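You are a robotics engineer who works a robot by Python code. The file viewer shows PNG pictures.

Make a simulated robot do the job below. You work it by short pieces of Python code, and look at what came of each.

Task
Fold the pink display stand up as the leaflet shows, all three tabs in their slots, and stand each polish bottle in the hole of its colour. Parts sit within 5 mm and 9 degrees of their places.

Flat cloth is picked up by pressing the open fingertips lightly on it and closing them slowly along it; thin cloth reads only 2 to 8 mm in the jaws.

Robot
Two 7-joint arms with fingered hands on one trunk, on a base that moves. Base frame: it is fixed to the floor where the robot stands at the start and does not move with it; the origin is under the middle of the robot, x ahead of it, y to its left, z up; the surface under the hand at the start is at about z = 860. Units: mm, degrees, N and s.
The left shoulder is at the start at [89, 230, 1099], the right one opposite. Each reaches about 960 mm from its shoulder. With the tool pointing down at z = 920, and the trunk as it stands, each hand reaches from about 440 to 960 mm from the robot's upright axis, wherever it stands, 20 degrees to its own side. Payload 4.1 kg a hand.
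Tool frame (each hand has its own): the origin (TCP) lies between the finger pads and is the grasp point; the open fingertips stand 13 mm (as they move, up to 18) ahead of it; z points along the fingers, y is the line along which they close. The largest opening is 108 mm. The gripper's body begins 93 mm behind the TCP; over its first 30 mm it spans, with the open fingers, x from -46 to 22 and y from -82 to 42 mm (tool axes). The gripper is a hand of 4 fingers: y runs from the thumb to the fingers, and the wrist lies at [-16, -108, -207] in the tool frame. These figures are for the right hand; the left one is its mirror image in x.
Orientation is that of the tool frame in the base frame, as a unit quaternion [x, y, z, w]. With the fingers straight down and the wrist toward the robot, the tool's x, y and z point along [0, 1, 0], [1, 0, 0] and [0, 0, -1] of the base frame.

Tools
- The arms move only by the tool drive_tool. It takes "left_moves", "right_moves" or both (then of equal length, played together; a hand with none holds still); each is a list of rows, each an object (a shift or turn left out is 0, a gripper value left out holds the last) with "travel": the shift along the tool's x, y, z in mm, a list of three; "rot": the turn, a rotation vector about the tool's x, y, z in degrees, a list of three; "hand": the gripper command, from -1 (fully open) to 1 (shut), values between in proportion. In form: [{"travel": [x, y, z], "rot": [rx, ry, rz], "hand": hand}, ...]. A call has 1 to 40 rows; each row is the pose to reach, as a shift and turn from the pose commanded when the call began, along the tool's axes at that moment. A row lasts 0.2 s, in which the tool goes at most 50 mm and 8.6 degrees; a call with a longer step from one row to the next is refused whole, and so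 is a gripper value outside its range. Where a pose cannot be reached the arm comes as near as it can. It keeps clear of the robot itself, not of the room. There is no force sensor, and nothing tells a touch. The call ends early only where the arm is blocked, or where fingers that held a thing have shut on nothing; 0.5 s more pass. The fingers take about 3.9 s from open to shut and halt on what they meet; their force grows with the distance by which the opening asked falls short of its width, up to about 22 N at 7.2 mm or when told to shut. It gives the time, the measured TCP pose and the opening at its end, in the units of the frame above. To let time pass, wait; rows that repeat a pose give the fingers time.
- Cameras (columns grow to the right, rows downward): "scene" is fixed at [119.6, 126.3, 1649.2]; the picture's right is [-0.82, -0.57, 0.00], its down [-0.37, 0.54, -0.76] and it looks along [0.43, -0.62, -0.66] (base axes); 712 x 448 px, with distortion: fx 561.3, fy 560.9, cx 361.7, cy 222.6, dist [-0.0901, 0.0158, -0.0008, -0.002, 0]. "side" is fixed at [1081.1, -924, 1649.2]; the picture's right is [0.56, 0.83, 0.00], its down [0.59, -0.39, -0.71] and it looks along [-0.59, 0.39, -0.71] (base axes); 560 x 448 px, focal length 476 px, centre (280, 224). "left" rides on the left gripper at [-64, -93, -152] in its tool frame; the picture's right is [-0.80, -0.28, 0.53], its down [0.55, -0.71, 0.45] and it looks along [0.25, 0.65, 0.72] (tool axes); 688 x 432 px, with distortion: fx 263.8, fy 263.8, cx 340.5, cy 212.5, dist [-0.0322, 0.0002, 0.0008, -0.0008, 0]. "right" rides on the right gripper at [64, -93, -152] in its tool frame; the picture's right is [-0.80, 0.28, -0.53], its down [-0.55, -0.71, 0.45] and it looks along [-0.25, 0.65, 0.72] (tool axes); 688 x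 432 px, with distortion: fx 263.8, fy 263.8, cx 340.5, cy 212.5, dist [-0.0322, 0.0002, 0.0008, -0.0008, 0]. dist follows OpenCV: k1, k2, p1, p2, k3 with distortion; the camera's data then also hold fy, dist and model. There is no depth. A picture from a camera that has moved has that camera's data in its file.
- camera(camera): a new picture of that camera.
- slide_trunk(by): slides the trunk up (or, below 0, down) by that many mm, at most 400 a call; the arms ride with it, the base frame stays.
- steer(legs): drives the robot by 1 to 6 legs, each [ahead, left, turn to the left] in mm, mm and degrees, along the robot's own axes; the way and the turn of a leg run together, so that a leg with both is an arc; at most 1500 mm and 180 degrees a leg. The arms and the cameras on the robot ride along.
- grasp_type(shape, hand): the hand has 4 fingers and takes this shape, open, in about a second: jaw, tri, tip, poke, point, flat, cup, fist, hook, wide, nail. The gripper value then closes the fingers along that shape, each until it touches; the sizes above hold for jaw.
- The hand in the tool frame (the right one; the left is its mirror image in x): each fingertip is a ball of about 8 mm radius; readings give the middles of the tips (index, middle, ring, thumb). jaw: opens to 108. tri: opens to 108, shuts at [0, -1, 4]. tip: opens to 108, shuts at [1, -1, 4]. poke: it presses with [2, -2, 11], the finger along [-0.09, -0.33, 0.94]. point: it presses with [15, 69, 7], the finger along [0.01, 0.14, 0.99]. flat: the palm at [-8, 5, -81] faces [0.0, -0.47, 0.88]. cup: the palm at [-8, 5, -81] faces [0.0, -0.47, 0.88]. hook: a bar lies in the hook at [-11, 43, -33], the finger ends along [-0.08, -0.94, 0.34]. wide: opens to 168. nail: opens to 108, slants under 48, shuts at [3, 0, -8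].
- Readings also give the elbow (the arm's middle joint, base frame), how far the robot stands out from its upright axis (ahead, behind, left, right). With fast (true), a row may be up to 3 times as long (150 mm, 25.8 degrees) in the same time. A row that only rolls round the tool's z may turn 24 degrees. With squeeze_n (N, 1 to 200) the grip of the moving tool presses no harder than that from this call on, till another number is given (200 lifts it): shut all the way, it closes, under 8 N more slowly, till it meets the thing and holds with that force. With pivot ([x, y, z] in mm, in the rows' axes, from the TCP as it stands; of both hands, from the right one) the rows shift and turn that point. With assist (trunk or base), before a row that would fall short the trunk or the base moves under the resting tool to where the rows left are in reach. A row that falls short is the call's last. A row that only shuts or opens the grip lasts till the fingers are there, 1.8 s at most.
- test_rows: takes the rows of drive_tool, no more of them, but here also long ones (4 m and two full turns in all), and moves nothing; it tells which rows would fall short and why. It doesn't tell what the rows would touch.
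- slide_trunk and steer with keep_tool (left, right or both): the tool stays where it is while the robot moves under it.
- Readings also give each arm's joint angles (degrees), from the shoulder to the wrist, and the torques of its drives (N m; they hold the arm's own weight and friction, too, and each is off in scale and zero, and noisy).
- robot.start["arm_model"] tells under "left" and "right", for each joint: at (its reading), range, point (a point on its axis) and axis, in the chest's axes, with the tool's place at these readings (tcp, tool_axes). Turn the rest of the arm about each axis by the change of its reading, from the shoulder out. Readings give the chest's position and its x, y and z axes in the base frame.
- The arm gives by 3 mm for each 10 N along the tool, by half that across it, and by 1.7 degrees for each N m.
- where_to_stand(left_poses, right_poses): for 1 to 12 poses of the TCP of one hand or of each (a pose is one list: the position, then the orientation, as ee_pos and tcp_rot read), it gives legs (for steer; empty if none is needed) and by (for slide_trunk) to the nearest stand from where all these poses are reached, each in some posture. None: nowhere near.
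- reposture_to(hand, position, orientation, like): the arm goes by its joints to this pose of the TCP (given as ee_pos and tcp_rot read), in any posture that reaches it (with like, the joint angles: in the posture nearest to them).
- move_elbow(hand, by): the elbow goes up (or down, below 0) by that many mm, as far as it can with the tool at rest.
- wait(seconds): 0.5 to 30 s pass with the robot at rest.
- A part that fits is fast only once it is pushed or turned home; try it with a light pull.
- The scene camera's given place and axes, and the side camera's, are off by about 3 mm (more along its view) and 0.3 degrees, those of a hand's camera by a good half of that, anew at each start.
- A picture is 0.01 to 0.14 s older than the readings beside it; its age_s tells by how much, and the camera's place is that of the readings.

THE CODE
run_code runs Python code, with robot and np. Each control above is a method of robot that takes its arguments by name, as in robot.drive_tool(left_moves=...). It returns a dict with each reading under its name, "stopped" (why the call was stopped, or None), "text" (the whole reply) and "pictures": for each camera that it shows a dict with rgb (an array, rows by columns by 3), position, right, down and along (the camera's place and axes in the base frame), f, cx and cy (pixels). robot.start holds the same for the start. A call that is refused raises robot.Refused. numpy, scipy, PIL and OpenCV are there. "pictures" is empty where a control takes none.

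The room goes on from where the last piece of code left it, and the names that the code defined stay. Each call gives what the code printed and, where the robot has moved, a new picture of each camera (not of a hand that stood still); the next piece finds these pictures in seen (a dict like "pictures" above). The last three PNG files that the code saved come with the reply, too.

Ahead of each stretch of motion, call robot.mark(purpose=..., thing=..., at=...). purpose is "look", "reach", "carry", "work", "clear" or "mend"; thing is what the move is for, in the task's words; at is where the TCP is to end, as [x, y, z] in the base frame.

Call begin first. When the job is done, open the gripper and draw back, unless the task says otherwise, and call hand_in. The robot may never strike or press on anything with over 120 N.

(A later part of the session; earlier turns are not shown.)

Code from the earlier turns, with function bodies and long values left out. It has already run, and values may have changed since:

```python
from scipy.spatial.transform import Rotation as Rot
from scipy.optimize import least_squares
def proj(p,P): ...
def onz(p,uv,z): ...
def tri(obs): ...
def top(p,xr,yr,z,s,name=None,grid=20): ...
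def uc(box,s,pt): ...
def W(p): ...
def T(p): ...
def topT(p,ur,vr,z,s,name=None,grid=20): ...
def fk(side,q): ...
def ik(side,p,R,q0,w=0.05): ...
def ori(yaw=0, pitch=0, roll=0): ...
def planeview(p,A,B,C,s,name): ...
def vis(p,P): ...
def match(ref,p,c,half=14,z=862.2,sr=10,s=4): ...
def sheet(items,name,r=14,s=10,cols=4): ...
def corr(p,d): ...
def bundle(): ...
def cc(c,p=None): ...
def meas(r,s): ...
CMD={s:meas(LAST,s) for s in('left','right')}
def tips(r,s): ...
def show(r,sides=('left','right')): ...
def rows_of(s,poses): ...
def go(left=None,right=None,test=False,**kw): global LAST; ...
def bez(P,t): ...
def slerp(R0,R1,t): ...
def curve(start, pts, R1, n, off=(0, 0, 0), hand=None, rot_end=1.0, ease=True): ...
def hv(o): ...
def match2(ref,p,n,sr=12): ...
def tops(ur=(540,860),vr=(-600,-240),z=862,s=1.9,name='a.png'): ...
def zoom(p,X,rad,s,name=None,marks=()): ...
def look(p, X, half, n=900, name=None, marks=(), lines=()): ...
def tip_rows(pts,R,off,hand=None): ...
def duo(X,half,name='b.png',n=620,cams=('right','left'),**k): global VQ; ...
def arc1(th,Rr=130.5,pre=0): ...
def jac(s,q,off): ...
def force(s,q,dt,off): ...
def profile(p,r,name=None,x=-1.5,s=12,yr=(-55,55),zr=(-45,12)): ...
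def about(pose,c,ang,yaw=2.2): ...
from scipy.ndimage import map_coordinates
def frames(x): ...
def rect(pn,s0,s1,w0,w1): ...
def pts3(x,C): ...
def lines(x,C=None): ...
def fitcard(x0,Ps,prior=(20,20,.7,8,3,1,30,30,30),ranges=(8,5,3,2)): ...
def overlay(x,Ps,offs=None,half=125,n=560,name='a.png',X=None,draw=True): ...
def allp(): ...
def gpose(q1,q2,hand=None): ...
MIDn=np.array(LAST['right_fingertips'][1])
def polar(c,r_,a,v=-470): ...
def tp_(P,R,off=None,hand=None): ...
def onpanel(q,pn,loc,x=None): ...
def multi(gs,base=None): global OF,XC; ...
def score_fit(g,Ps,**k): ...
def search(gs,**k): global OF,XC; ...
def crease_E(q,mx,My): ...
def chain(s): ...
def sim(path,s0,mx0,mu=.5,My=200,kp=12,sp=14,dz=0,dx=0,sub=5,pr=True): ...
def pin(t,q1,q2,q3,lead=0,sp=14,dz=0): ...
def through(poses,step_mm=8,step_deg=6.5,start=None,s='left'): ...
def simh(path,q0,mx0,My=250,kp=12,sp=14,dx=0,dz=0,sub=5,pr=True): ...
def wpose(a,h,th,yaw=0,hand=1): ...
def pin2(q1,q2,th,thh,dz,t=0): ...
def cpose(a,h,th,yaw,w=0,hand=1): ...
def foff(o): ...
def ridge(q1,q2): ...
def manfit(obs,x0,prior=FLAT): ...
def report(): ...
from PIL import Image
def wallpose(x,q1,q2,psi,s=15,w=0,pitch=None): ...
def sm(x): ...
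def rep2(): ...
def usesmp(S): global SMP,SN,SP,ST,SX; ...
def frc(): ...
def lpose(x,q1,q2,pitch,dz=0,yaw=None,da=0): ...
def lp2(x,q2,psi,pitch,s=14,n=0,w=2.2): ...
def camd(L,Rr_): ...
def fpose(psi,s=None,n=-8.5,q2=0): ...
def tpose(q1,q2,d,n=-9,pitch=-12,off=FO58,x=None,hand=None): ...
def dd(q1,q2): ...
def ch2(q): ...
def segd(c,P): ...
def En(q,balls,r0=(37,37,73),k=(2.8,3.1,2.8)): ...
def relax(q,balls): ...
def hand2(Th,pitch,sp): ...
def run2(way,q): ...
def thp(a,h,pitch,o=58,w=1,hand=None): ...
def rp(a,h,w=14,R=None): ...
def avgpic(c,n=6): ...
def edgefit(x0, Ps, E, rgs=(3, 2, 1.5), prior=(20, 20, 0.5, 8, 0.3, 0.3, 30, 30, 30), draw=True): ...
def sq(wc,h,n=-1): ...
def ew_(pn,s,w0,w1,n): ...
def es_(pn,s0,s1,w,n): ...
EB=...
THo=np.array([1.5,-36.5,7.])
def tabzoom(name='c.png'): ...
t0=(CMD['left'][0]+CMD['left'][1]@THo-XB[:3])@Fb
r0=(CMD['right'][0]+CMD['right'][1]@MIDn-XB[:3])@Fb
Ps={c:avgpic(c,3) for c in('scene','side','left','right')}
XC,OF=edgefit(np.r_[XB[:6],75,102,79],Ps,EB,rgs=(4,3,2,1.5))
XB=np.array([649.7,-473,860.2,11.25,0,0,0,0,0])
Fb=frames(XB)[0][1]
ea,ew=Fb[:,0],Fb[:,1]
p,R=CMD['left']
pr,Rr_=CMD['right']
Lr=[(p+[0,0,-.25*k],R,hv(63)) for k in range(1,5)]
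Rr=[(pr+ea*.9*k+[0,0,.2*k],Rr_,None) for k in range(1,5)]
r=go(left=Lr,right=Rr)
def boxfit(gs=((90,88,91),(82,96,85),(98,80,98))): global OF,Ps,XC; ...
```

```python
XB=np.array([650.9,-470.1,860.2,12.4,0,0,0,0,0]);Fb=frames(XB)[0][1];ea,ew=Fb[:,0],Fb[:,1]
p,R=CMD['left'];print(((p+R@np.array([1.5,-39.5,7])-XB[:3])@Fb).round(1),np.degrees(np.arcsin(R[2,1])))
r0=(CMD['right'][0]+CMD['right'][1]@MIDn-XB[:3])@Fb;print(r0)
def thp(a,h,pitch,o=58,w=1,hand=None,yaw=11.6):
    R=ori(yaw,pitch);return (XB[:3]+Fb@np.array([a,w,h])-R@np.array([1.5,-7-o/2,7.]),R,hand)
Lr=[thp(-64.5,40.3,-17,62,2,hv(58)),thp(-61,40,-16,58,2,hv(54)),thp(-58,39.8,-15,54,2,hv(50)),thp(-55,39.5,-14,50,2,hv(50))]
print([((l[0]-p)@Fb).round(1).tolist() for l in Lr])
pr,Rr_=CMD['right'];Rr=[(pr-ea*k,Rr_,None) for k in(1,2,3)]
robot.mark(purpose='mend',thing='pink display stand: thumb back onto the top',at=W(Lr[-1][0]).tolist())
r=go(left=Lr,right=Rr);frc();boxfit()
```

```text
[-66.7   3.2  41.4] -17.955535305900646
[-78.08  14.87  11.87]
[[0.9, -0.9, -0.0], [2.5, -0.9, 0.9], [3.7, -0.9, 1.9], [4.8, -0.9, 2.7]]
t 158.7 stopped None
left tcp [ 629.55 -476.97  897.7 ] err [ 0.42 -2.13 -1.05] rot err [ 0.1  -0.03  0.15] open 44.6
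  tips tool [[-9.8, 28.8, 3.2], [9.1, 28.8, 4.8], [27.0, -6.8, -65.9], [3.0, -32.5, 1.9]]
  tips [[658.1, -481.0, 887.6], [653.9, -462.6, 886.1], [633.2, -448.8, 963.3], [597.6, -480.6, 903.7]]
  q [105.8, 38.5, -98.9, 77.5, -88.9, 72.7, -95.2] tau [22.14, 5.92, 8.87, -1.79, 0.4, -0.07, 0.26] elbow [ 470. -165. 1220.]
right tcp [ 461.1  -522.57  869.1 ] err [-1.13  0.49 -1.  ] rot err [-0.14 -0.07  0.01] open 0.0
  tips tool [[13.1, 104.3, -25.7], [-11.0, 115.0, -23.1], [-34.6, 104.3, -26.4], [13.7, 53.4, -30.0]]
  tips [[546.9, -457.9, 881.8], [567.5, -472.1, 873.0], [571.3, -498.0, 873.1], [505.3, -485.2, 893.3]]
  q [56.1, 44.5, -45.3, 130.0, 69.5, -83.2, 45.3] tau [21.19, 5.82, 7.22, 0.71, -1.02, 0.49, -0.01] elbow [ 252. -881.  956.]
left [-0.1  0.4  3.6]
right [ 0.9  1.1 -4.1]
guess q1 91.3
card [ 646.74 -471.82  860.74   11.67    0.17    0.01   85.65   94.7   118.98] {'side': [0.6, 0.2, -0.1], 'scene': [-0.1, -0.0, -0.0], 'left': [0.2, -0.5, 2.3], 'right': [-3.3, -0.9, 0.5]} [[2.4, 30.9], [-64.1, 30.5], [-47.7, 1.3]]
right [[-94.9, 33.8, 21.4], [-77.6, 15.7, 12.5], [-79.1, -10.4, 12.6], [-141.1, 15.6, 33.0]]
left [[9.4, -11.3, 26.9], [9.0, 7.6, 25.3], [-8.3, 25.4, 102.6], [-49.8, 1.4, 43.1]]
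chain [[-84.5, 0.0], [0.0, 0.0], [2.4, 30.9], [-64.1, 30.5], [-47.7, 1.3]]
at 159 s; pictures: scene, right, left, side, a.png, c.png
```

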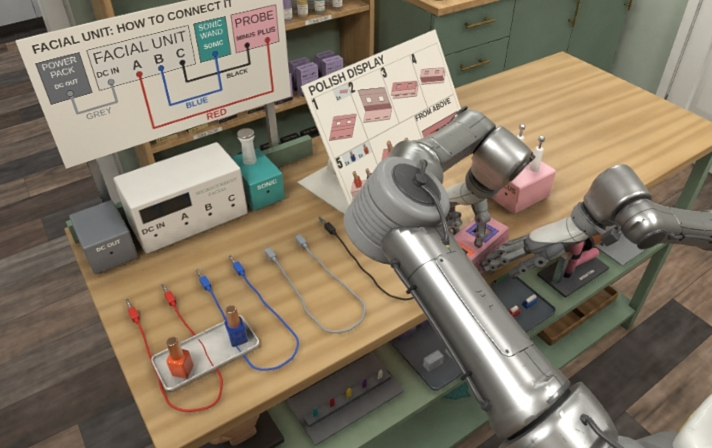

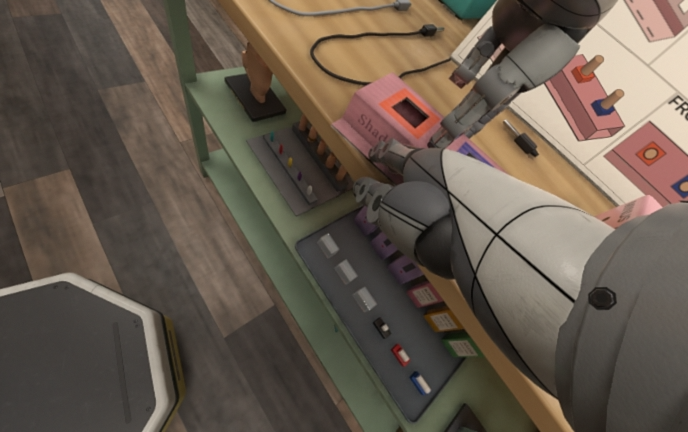

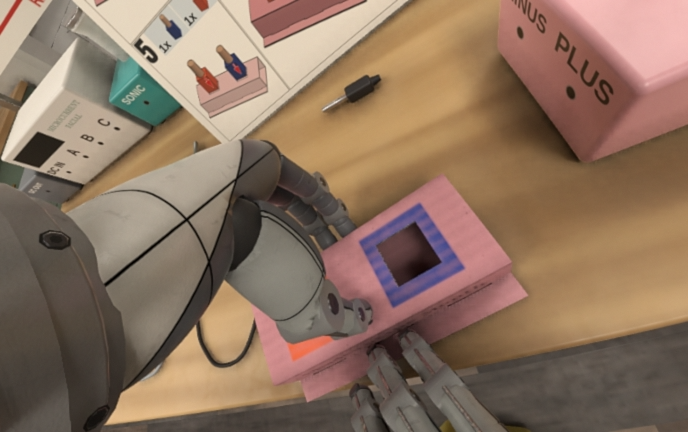

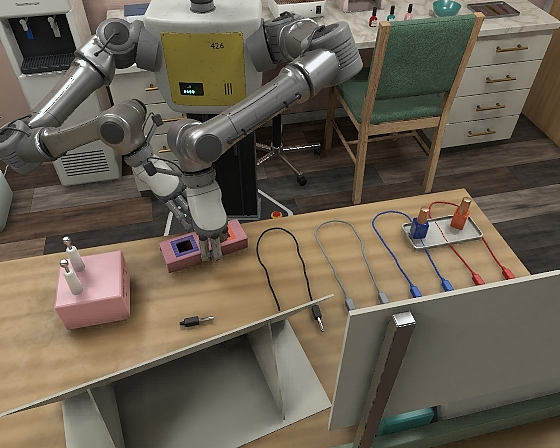

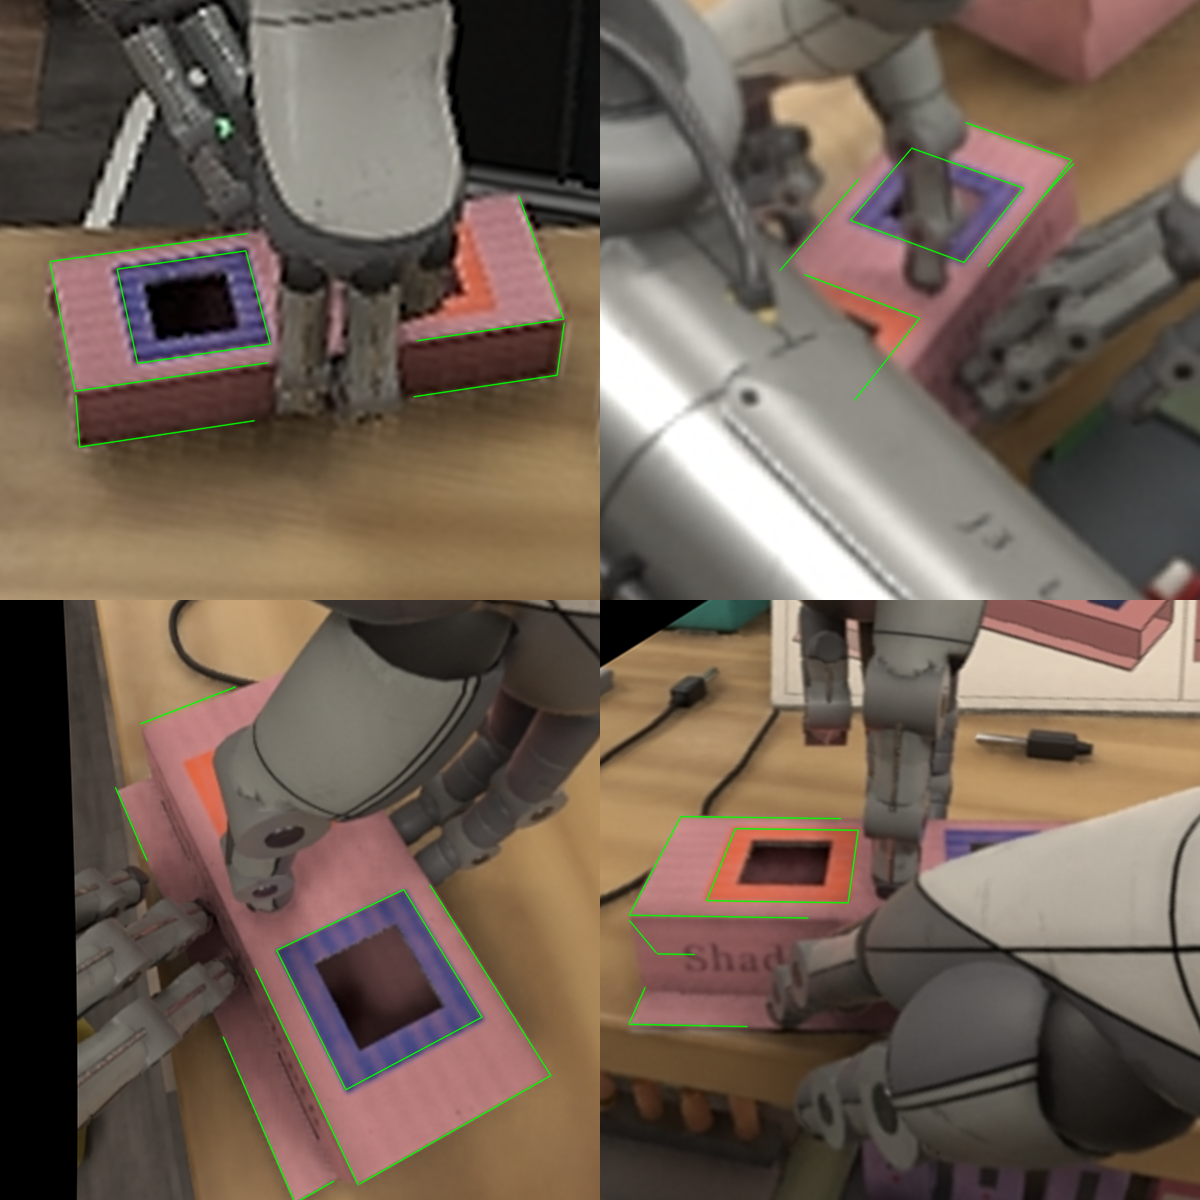

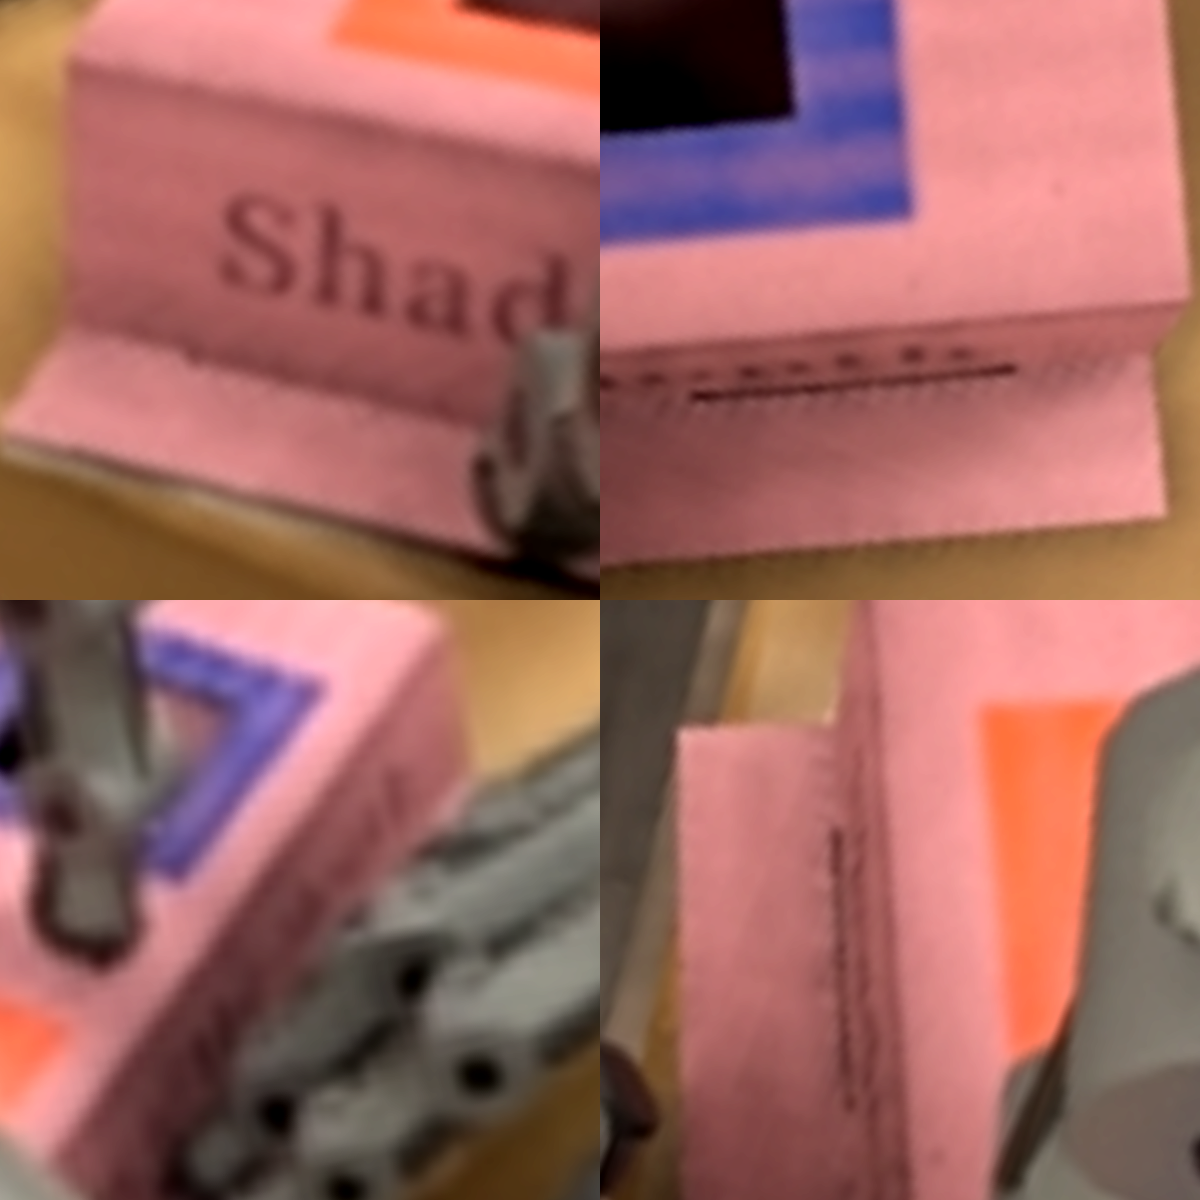

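```python
p,R=CMD['left'];pr,Rr_=CMD['right']
Lr=[(p+ea*.3*d+[0,0,-d],R,None) for d in(2,4,5.5,6.5)]
robot.mark(purpose='work',thing='pink display stand: press the tabs home',at=W(Lr[-1][0]).tolist())
r=go(left=Lr,right=[(pr-ea*k,Rr_,None) for k in(1,2,3)]);frc()
XB=np.array([646.7,-471.8,860.2,11.67,0,0,0,0,0]);Fb=frames(XB)[0][1];ea,ew=Fb[:,0],Fb[:,1]
Ps={c:avgpic(c,3) for c in('scene','side','left','right')}
XC,OF=edgefit(np.r_[XB[:6],86,94,86],Ps,EB,rgs=(4,3,2,1.5),prior=(20,20,.5,8,.3,.3,30,30,3));report();tabzoom()
```

```text
t 160.7 stopped None
left tcp [ 630.93 -476.12  897.6 ] err [-0.1  -1.69  5.35] rot err [-0.17  0.39  0.34] open 49.7
  tips tool [[-9.8, 32.6, 3.8], [10.0, 32.2, 4.8], [27.6, -7.5, -60.3], [2.7, -34.1, 2.7]]
  tips [[662.9, -479.4, 885.8], [658.2, -460.1, 884.9], [632.8, -447.4, 957.8], [597.4, -480.4, 903.5]]
  q [105.3, 38.5, -98.7, 76.6, -88.5, 72.5, -96.1] tau [14.59, 3.16, 4.65, 0.16, 0.05, 0.34, 0.03] elbow [ 471. -166. 1217.]
right tcp [ 457.45 -523.11  871.3 ] err [-1.85  0.59  1.2 ] rot err [-0.14 -0.07  0.01] open 0.0
  tips tool [[13.1, 104.3, -25.7], [-10.7, 114.9, -20.8], [-34.6, 104.3, -26.4], [13.7, 53.4, -30.0]]
  tips [[543.3, -458.5, 884.0], [563.1, -472.3, 873.1], [567.7, -498.5, 875.3], [501.6, -485.7, 895.5]]
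  q [56.1, 44.6, -45.2, 130.3, 69.6, -83.3, 45.5] tau [21.36, 6.22, 7.11, 1.23, -1.13, 0.6, -0.05] elbow [ 250. -884.  953.]
left [-0.2 -0.3 16.4]
right [ 1.   1.1 -4.6]
card [ 646.7  -471.99  860.6    11.66    0.02    0.14   85.68   94.73   85.03] {'side': [0.5, 0.4, -0.0], 'scene': [-0.2, -0.0, -0.1], 'left': [0.4, -0.7, 1.6], 'right': [-2.1, -1.3, 0.6]} [[2.3, 30.9], [-64.2, 30.4], [-66.8, -3.0]]
right [[-98.5, 34.2, 23.4], [-81.9, 16.6, 12.5], [-82.7, -10.0, 14.8], [-144.8, 16.0, 34.9]]
left [[14.4, -10.5, 25.2], [13.7, 9.3, 24.3], [-8.6, 27.1, 97.2], [-50.0, 1.8, 42.9]]
chain [[-84.5, 0.0], [0.0, 0.0], [2.3, 30.9], [-64.2, 30.4], [-66.8, -3.0]]
at 161 s; pictures: scene, left, side, a.png, c.png
```

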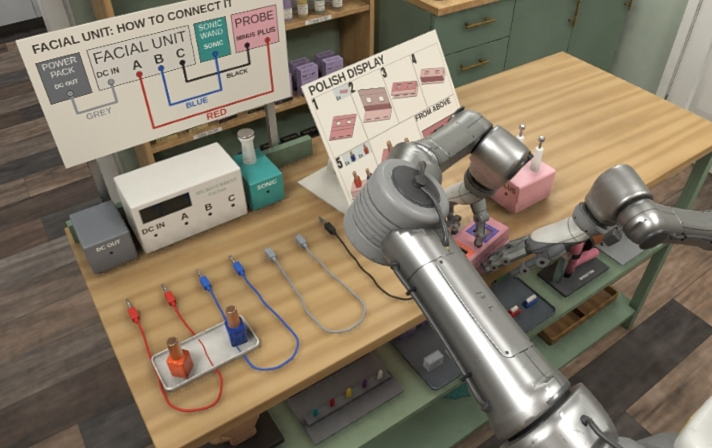

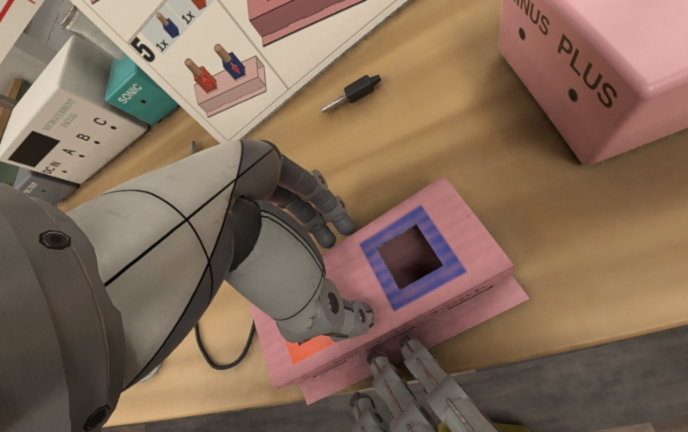

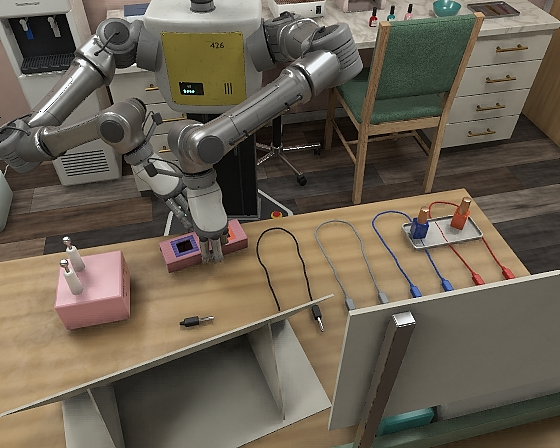

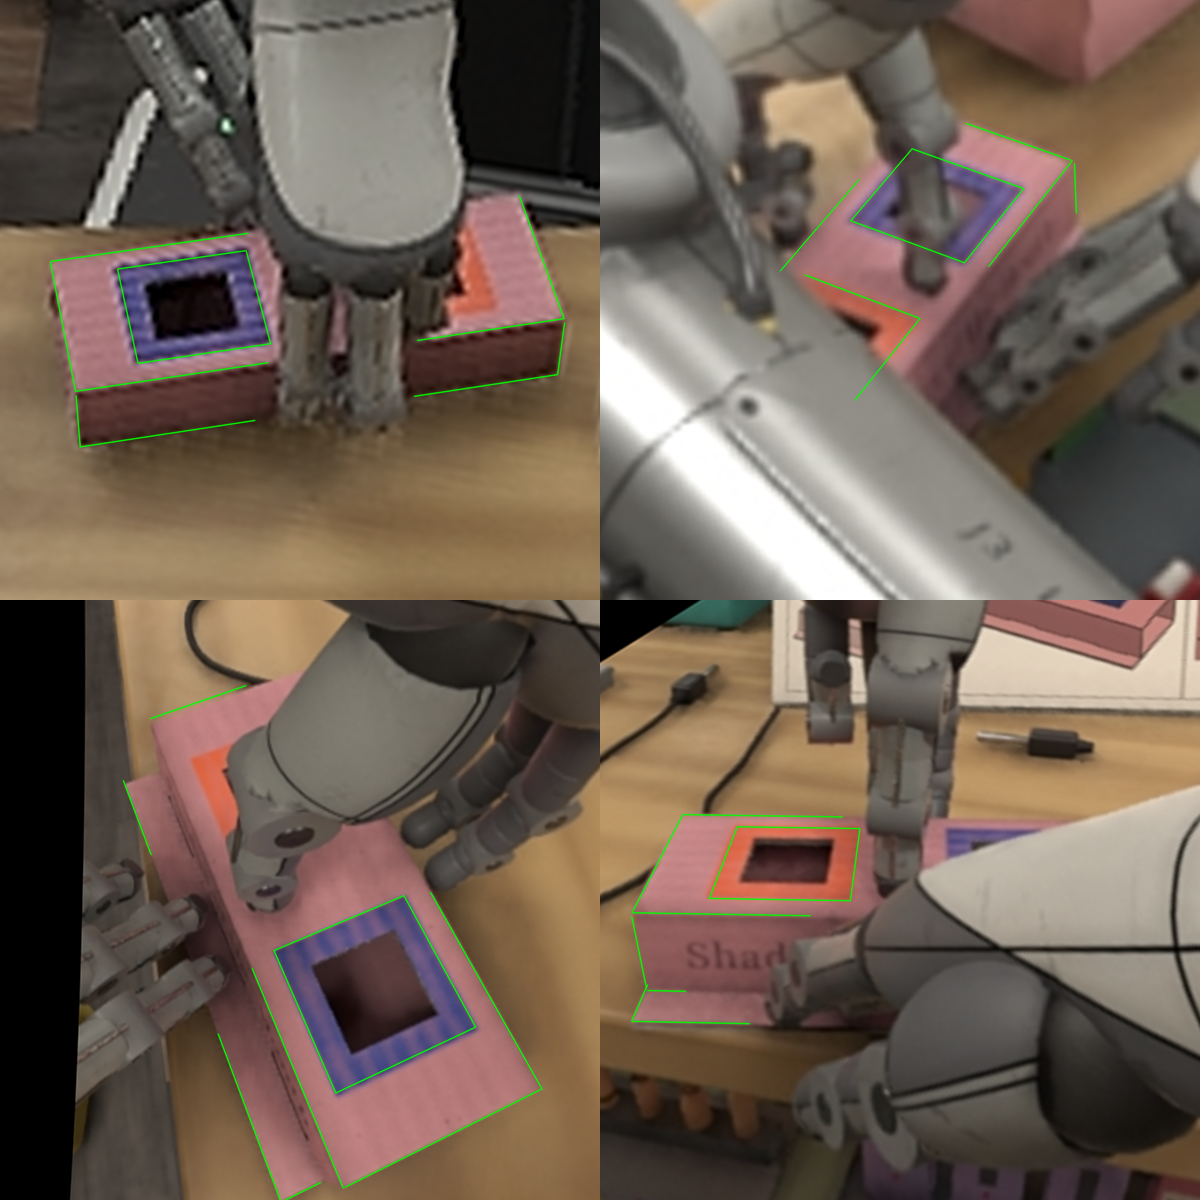

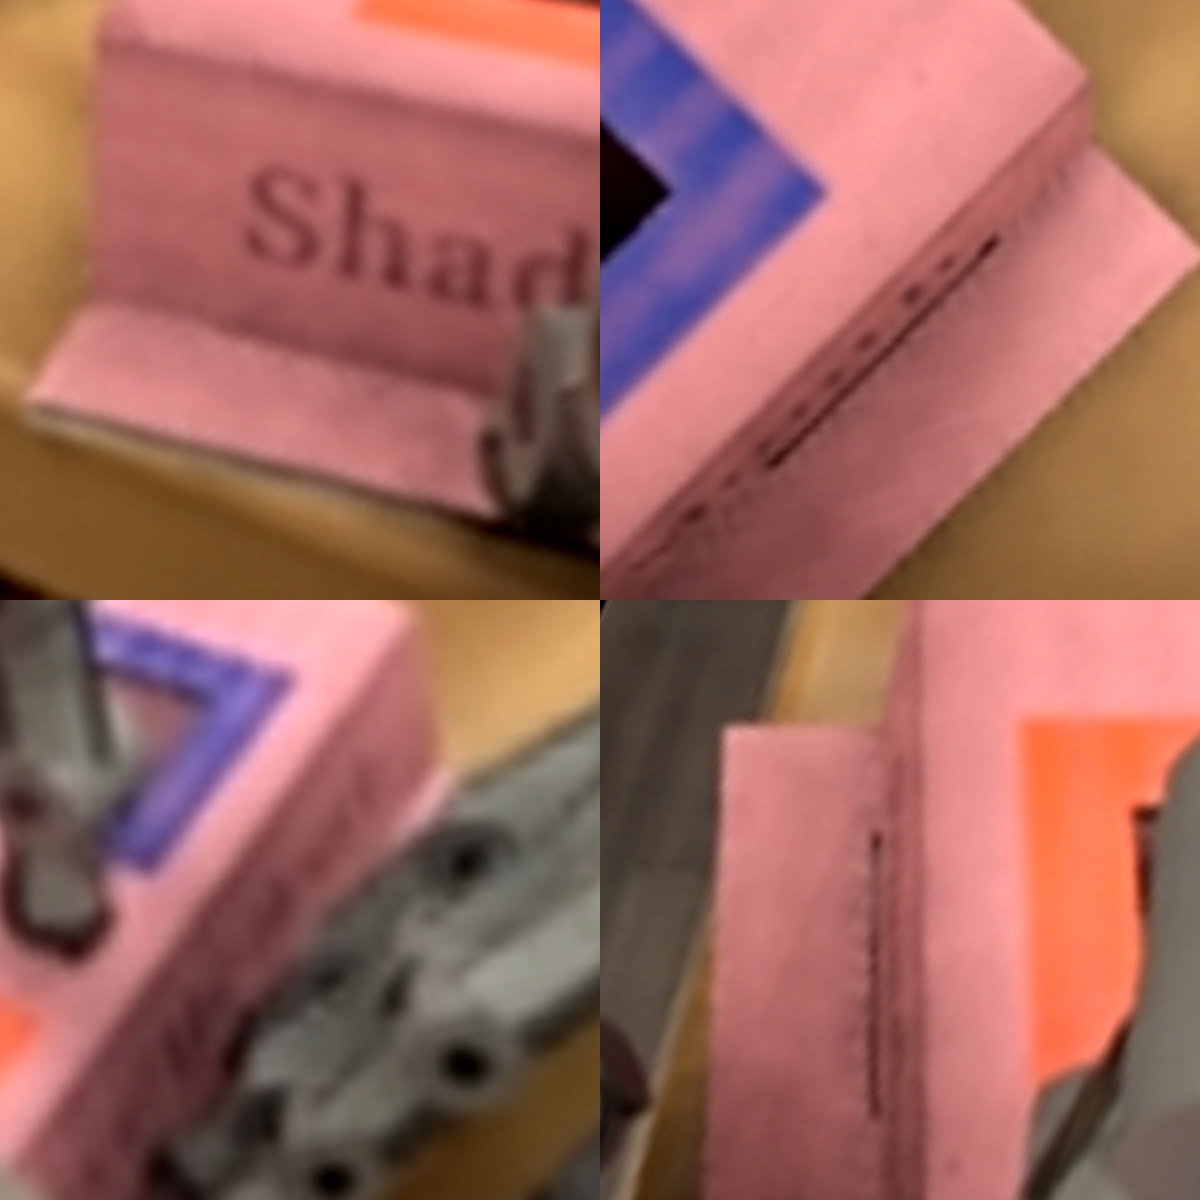

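```python
p,R=CMD['left']
Lr=[(p-ea*.3*min(d,6)+[0,0,d],R,h) for d,h in((2.5,None),(5,None),(8,hv(56)),(12,hv(56)),(15,hv(56)))]
robot.mark(purpose='clear',thing='pink display stand',at=W(Lr[-1][0]).tolist())
r=go(left=Lr);frc()
Ps={c:avgpic(c,3) for c in('scene','side','left','right')}
XC,OF=edgefit(np.r_[XB[:6],86,94,86],Ps,EB,rgs=(4,3,2,1.5),prior=(20,20,.5,8,.3,.3,30,30,3));report();tabzoom()
```

```text
t 162.0 stopped None
left tcp [ 628.35 -476.36  906.4 ] err [-0.92 -1.57 -0.85] rot err [ 0.15 -0.45  0.25] open 54.1
  tips tool [[-9.7, 34.6, 4.0], [10.5, 35.3, 4.7], [27.6, -7.5, -60.3], [2.8, -36.3, 3.0]]
  tips [[662.3, -479.1, 894.4], [658.7, -459.3, 893.6], [629.4, -448.0, 966.8], [592.5, -481.0, 912.0]]
  q [106.5, 38.8, -98.7, 77.9, -88.9, 73.2, -95.1] tau [23.21, 6.52, 10.09, -3.28, 0.41, 0.06, 0.17] elbow [ 469. -167. 1225.]
left [ 0.2 -0.4 -0.1]
right [ 0.6  0.6 -3.8]
card [ 646.65 -471.92  860.79   11.65    0.06    0.11   85.61   94.72   85.2 ] {'side': [0.6, 0.3, -0.1], 'scene': [-0.2, 0.0, -0.2], 'left': [-0.3, -0.5, 3.2], 'right': [-2.0, -1.4, 0.5]} [[2.4, 30.9], [-64.1, 30.5], [-66.7, -2.9]]
right [[-98.2, 33.8, 23.4], [-81.6, 16.3, 12.5], [-82.4, -10.3, 14.7], [-144.5, 15.6, 35.0]]
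left [[14.0, -10.2, 33.6], [14.4, 10.0, 32.8], [-12.0, 27.1, 106.0], [-54.8, 2.1, 51.2]]
chain [[-84.5, 0.0], [0.0, 0.0], [2.4, 30.9], [-64.1, 30.5], [-66.7, -2.9]]
at 162 s; pictures: scene, left, side, a.png, c.png
```

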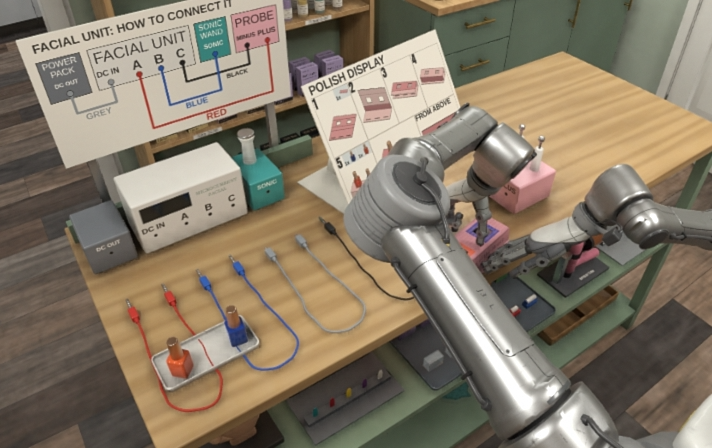

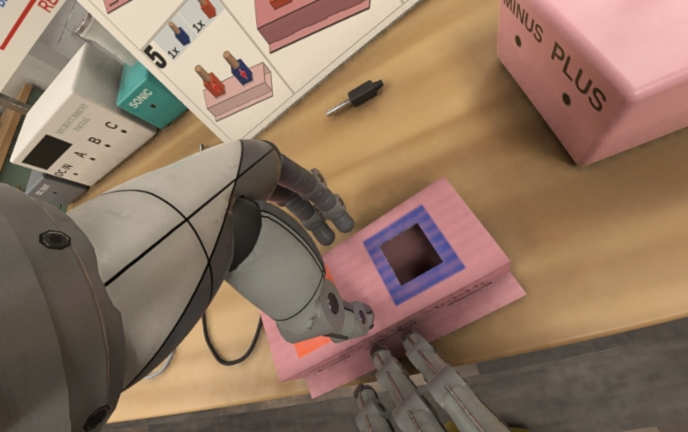

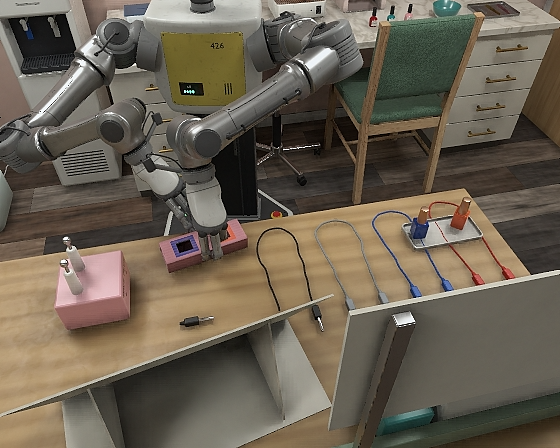

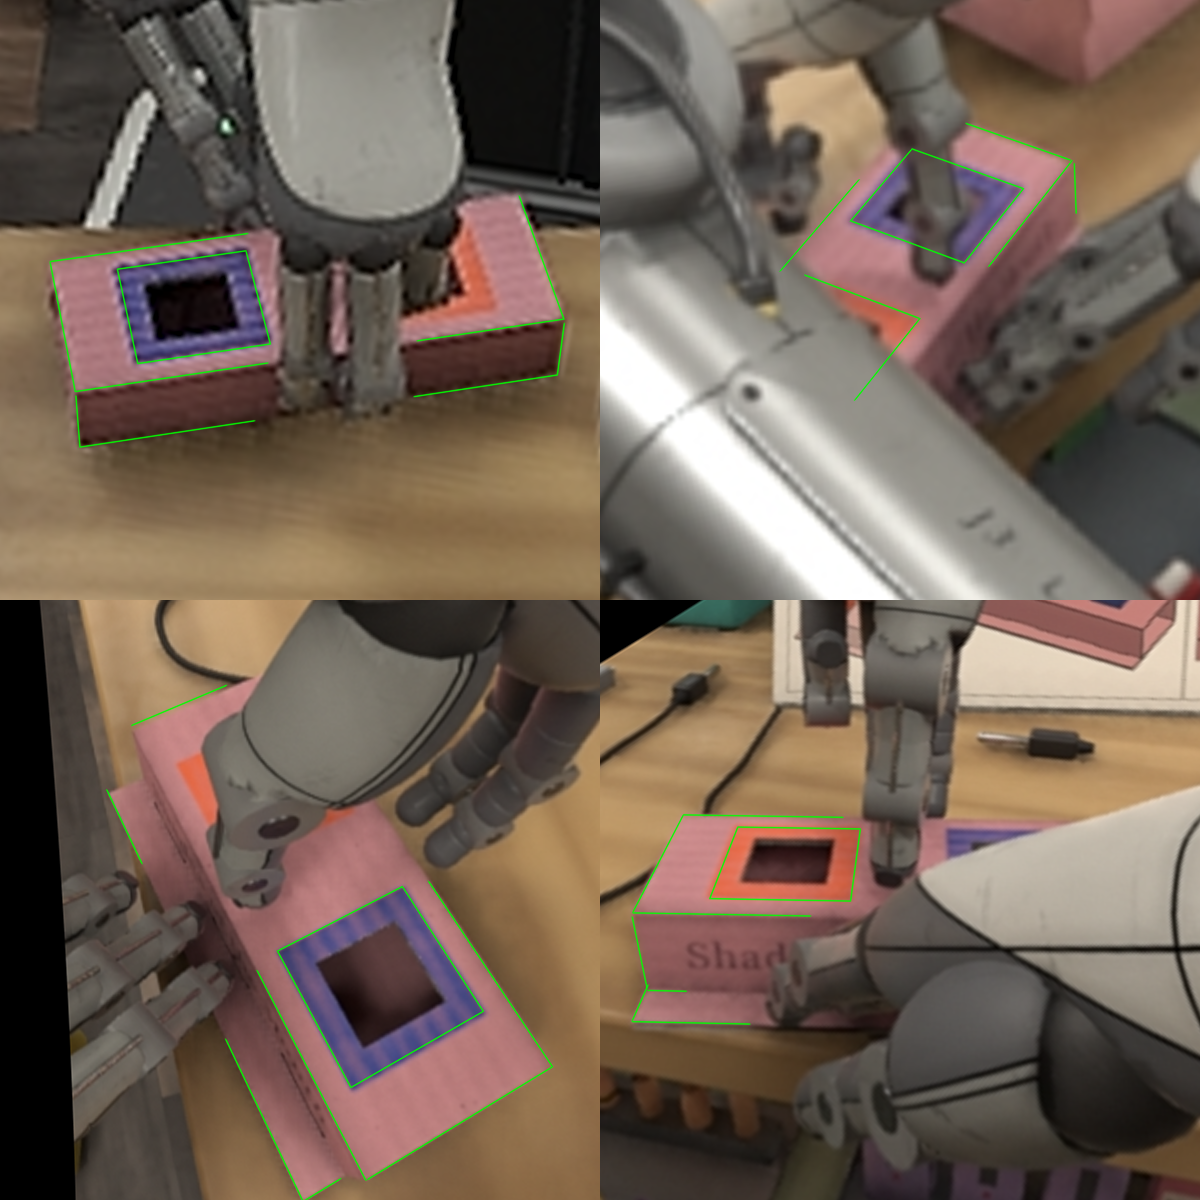

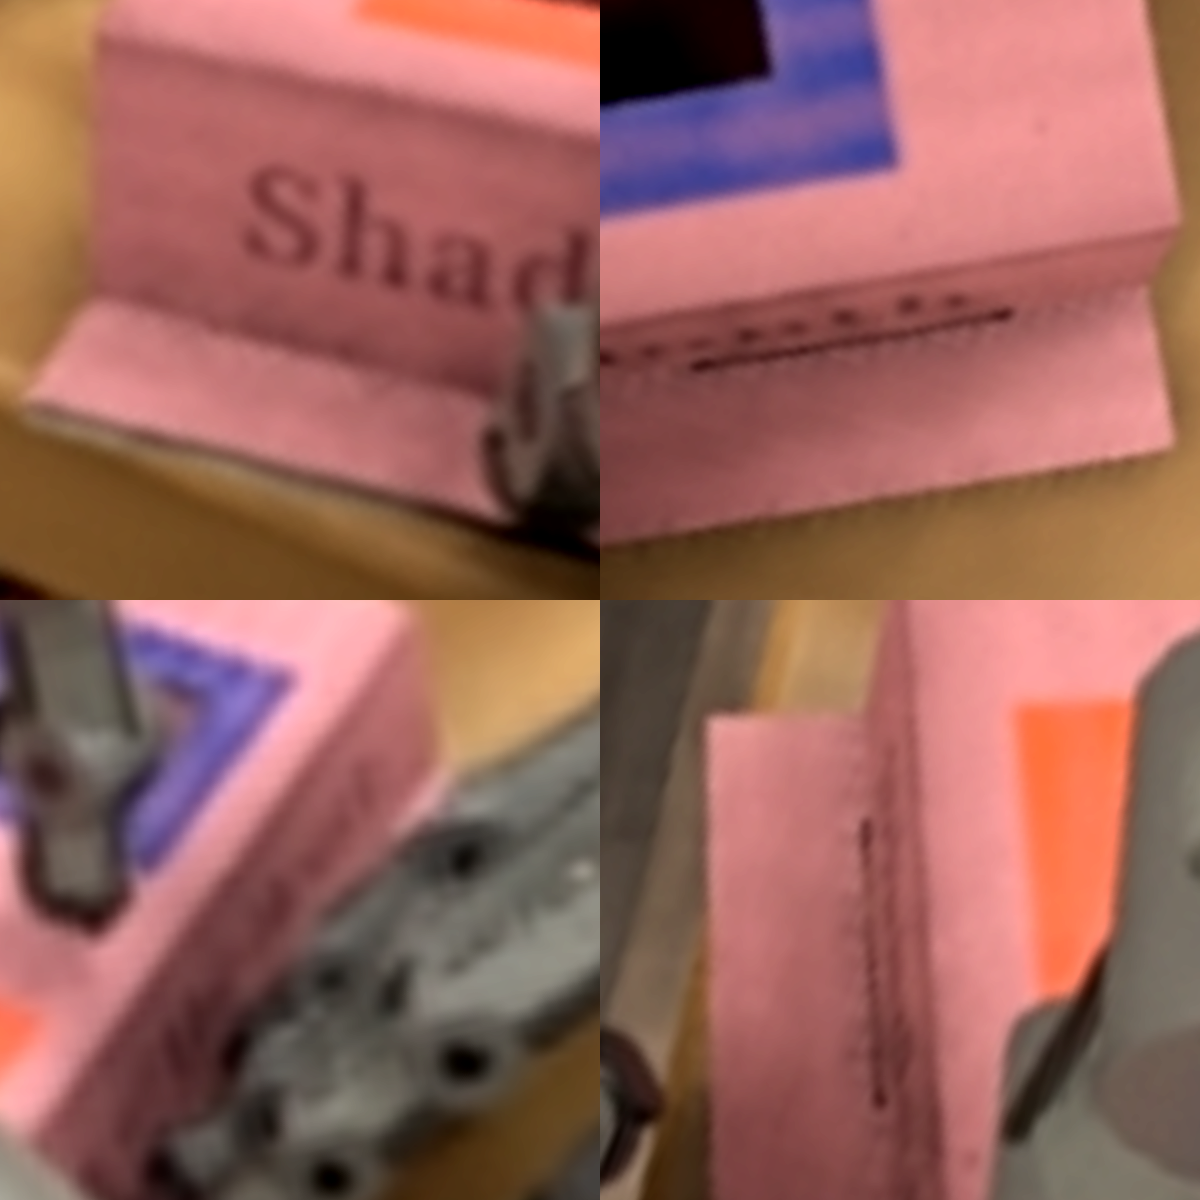

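```python
PF={c:avgpic(c,6) for c in('scene','side')}
BT={'red':np.array([670.8,105.3,945]),'blue':np.array([678.9,.9,944.7])}
VB={(b,c):look(PF[c],BT[b]-[0,0,45],52,600) for b in BT for c in PF}
Image.fromarray(np.vstack([np.hstack([VB[b,c]['drawn'] for c in PF]) for b in BT])).save('b.png')
```

```text
at 162 s; pictures: b.png
```

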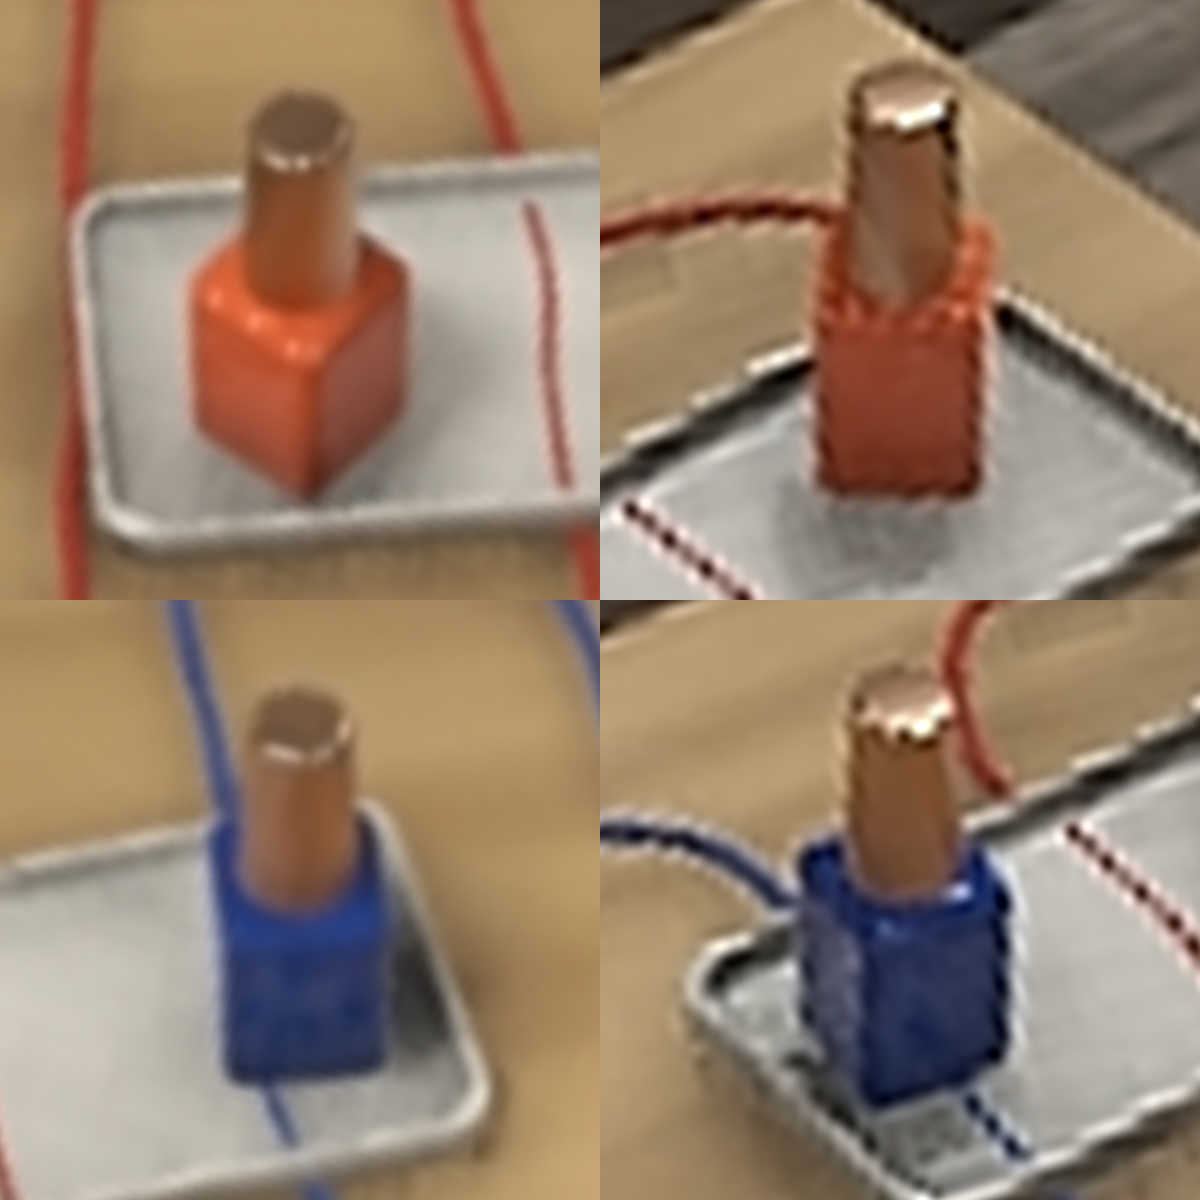

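```python
from scipy.spatial import ConvexHull
def body_pts(hw,H,rc=2.5):
    P=[]
    for k in range(4):
        c=np.array([np.cos(np.pi/4+k*np.pi/2),np.sin(np.pi/4+k*np.pi/2)])*np.sqrt(2)*(hw-rc)
        for a in np.linspace(0,np.pi/2,5)+k*np.pi/2:
            for z,r_ in((0,rc-1),(1,rc),(H-3,rc),(H,rc-2)):P.append([c[0]+r_*np.cos(a),c[1]+r_*np.sin(a),z])
    return np.array(P)
def bR(x): return Rot.from_rotvec(np.radians([x[4],x[5],0])).as_matrix()@Rot.from_euler('z',x[3],degrees=True).as_matrix()
def colm(col,b):
    s=col.sum(-1)+40
    return ((col[...,0]-1.55*col[...,1])/s*4+.3-np.clip((col[...,2]-col[...,1]*.85)/s,0,1)*6) if b=='red' else (col[...,2]-np.maximum(col[...,0],col[...,1]))/s*4
def bfit(b,x0,Pc,prior=(20,20,1,30,.01,.01,2,4),rgs=(4,3,2,2),zmax=38,name='a.png',thr=None,camsd=.01):
    # x: foot centre u,v,z, yaw, tilt about u, tilt about v, half width, height
    x=np.array(x0,float);xp=x.copy();cs=list(Pc);offs={c:np.zeros(3) for c in cs};thr=thr or(.42 if b=='red' else .3)
    for rg in rgs:
        M={}
        for c in cs:
            p=Pc[c];B=body_pts(*x[6:8]);uv=proj(p,W(x[:3]+offs[c]+B@bR(x).T));h=ConvexHull(uv).vertices;im=p['rgb'].astype(float);L=[]
            for i,j in zip(h,np.roll(h,-1)):
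                d=uv[j]-uv[i];l=np.linalg.norm(d)
                if l<2.5:continue
                n=np.array([d[1],-d[0]])/l
                for t in(np.arange(int(l/1.2))+.5)/int(l/1.2):
                    if B[i,2]*(1-t)+B[j,2]*t>zmax:continue
                    k=np.arange(-rg-1.5,rg+1.51,.125);G=uv[i]+d*t+k[:,None]*n
                    col=np.stack([map_coordinates(im[...,q],[G[:,1],G[:,0]],order=1) for q in range(3)],-1);m=colm(col,b)
                    if m[:6].mean()<thr*1.3 or m[-6:].mean()>thr*.7:continue
                    ci,co=col[:6].mean(0),col[-6:].mean(0);ch=(lambda c_:c_[...,0]-c_[...,1]*.5-c_[...,2]*.5) if b=='red' else(lambda c_:c_[...,2]-c_[...,0])
                    f=(ch(col)-ch(co))/(ch(ci)-ch(co)+1e-6);e=np.clip(f,0,1).sum()*.125+k[0]-.0625
                    L.append((i,j,t,*(uv[i]+d*t+e*n),*n))
            M[c]=np.array(L).reshape(-1,7)
        def f(z):
            B=body_pts(*z[6:8])@bR(z).T+z[:3];res=[]
            for q,c in enumerate(cs):
                m=M[c]
                if not len(m):continue
                P=B[m[:,0].astype(int)]*(1-m[:,2:3])+B[m[:,1].astype(int)]*m[:,2:3]+z[8+3*q:11+3*q];e=((proj(Pc[c],W(P))-m[:,3:5])*m[:,5:7]).sum(1)/(rg/5);res.append(np.sign(e)*np.sqrt(np.log1p(e*e)))
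            return np.r_[np.concatenate(res),(z[:8]-xp)/prior,z[8:]/np.repeat([camsd*(1 if c in('left','right') else .5) for c in cs],3)]
        r_=least_squares(f,np.r_[x,np.concatenate([offs[c] for c in cs])]);x=r_.x[:8];offs={c:r_.x[8+3*q:11+3*q] for q,c in enumerate(cs)}
    print(b,x,{c:(len(M[c]),offs[c].round(1).tolist()) for c in cs})
    ims=[]
    for c in cs:
        B=x[:3]+offs[c]+body_pts(*x[6:8])@bR(x).T;h=ConvexHull(proj(Pc[c],W(B))).vertices;a=np.linspace(0,2*np.pi,25)
        cap=x[:3]+offs[c]+np.c_[9*np.cos(a),9*np.sin(a),0*a+83.5]@bR(x).T
        ims.append(look(Pc[c],x[:3]+[0,0,35],60,520,lines=[B[np.r_[h,h[0]]],cap])['drawn'])
    Image.fromarray(np.hstack(ims) if len(ims)<4 else np.vstack([np.hstack(ims[:2]),np.hstack(ims[2:])])).save(name)
    return x,offs
for b,c,pts in[('red','scene',[(197,432),(308,499),(407,412)]),('red','side',[(218,494),(382,498)]),('blue','scene',[(226,485),(387,472)]),('blue','side',[(203,415),(270,510),(412,462)])]:
    Q=np.array([T(onz(VB[b,c],np.array(p,float),861.5)) for p in pts]);d=np.diff(Q,axis=0);print(b,c,Q[:,:2].round(1).tolist(),np.linalg.norm(d,axis=1),np.degrees(np.arctan2(d[:,1],d[:,0]))%90)
BX={}
BX['red']=bfit('red',[670.8,105.3,861.5,45,0,0,14.2,46],PF,name='a.png')[0]
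BX['blue']=bfit('blue',[678.9,.9,861.5,-10,0,0,14.2,46],PF,name='c.png')[0]
```

```text
red scene [[673.0, 123.5], [656.3, 105.1], [674.2, 85.6]] [24.88 26.41] [47.88 42.52]
red side [[667.2, 89.4], [686.9, 110.6]] [28.95] [47.11]
blue scene [[671.6, 16.3], [667.3, -12.2]] [28.77] [81.36]
blue side [[659.9, -6.7], [686.6, -11.0], [691.4, 16.5]] [27.08 27.95] [80.86 80.16]
red [671.36 105.71 865.63  41.74  -0.     0.    13.8   46.01] {'scene': (30, [0.0, 0.0, 0.0]), 'side': (32, [-0.0, -0.0, 0.0])}
blue [680.34   0.77 864.75  -9.7   -0.     0.    13.87  46.  ] {'scene': (36, [0.0, -0.0, 0.0]), 'side': (25, [-0.0, 0.0, 0.0])}
at 162 s; pictures: a.png, c.png
```

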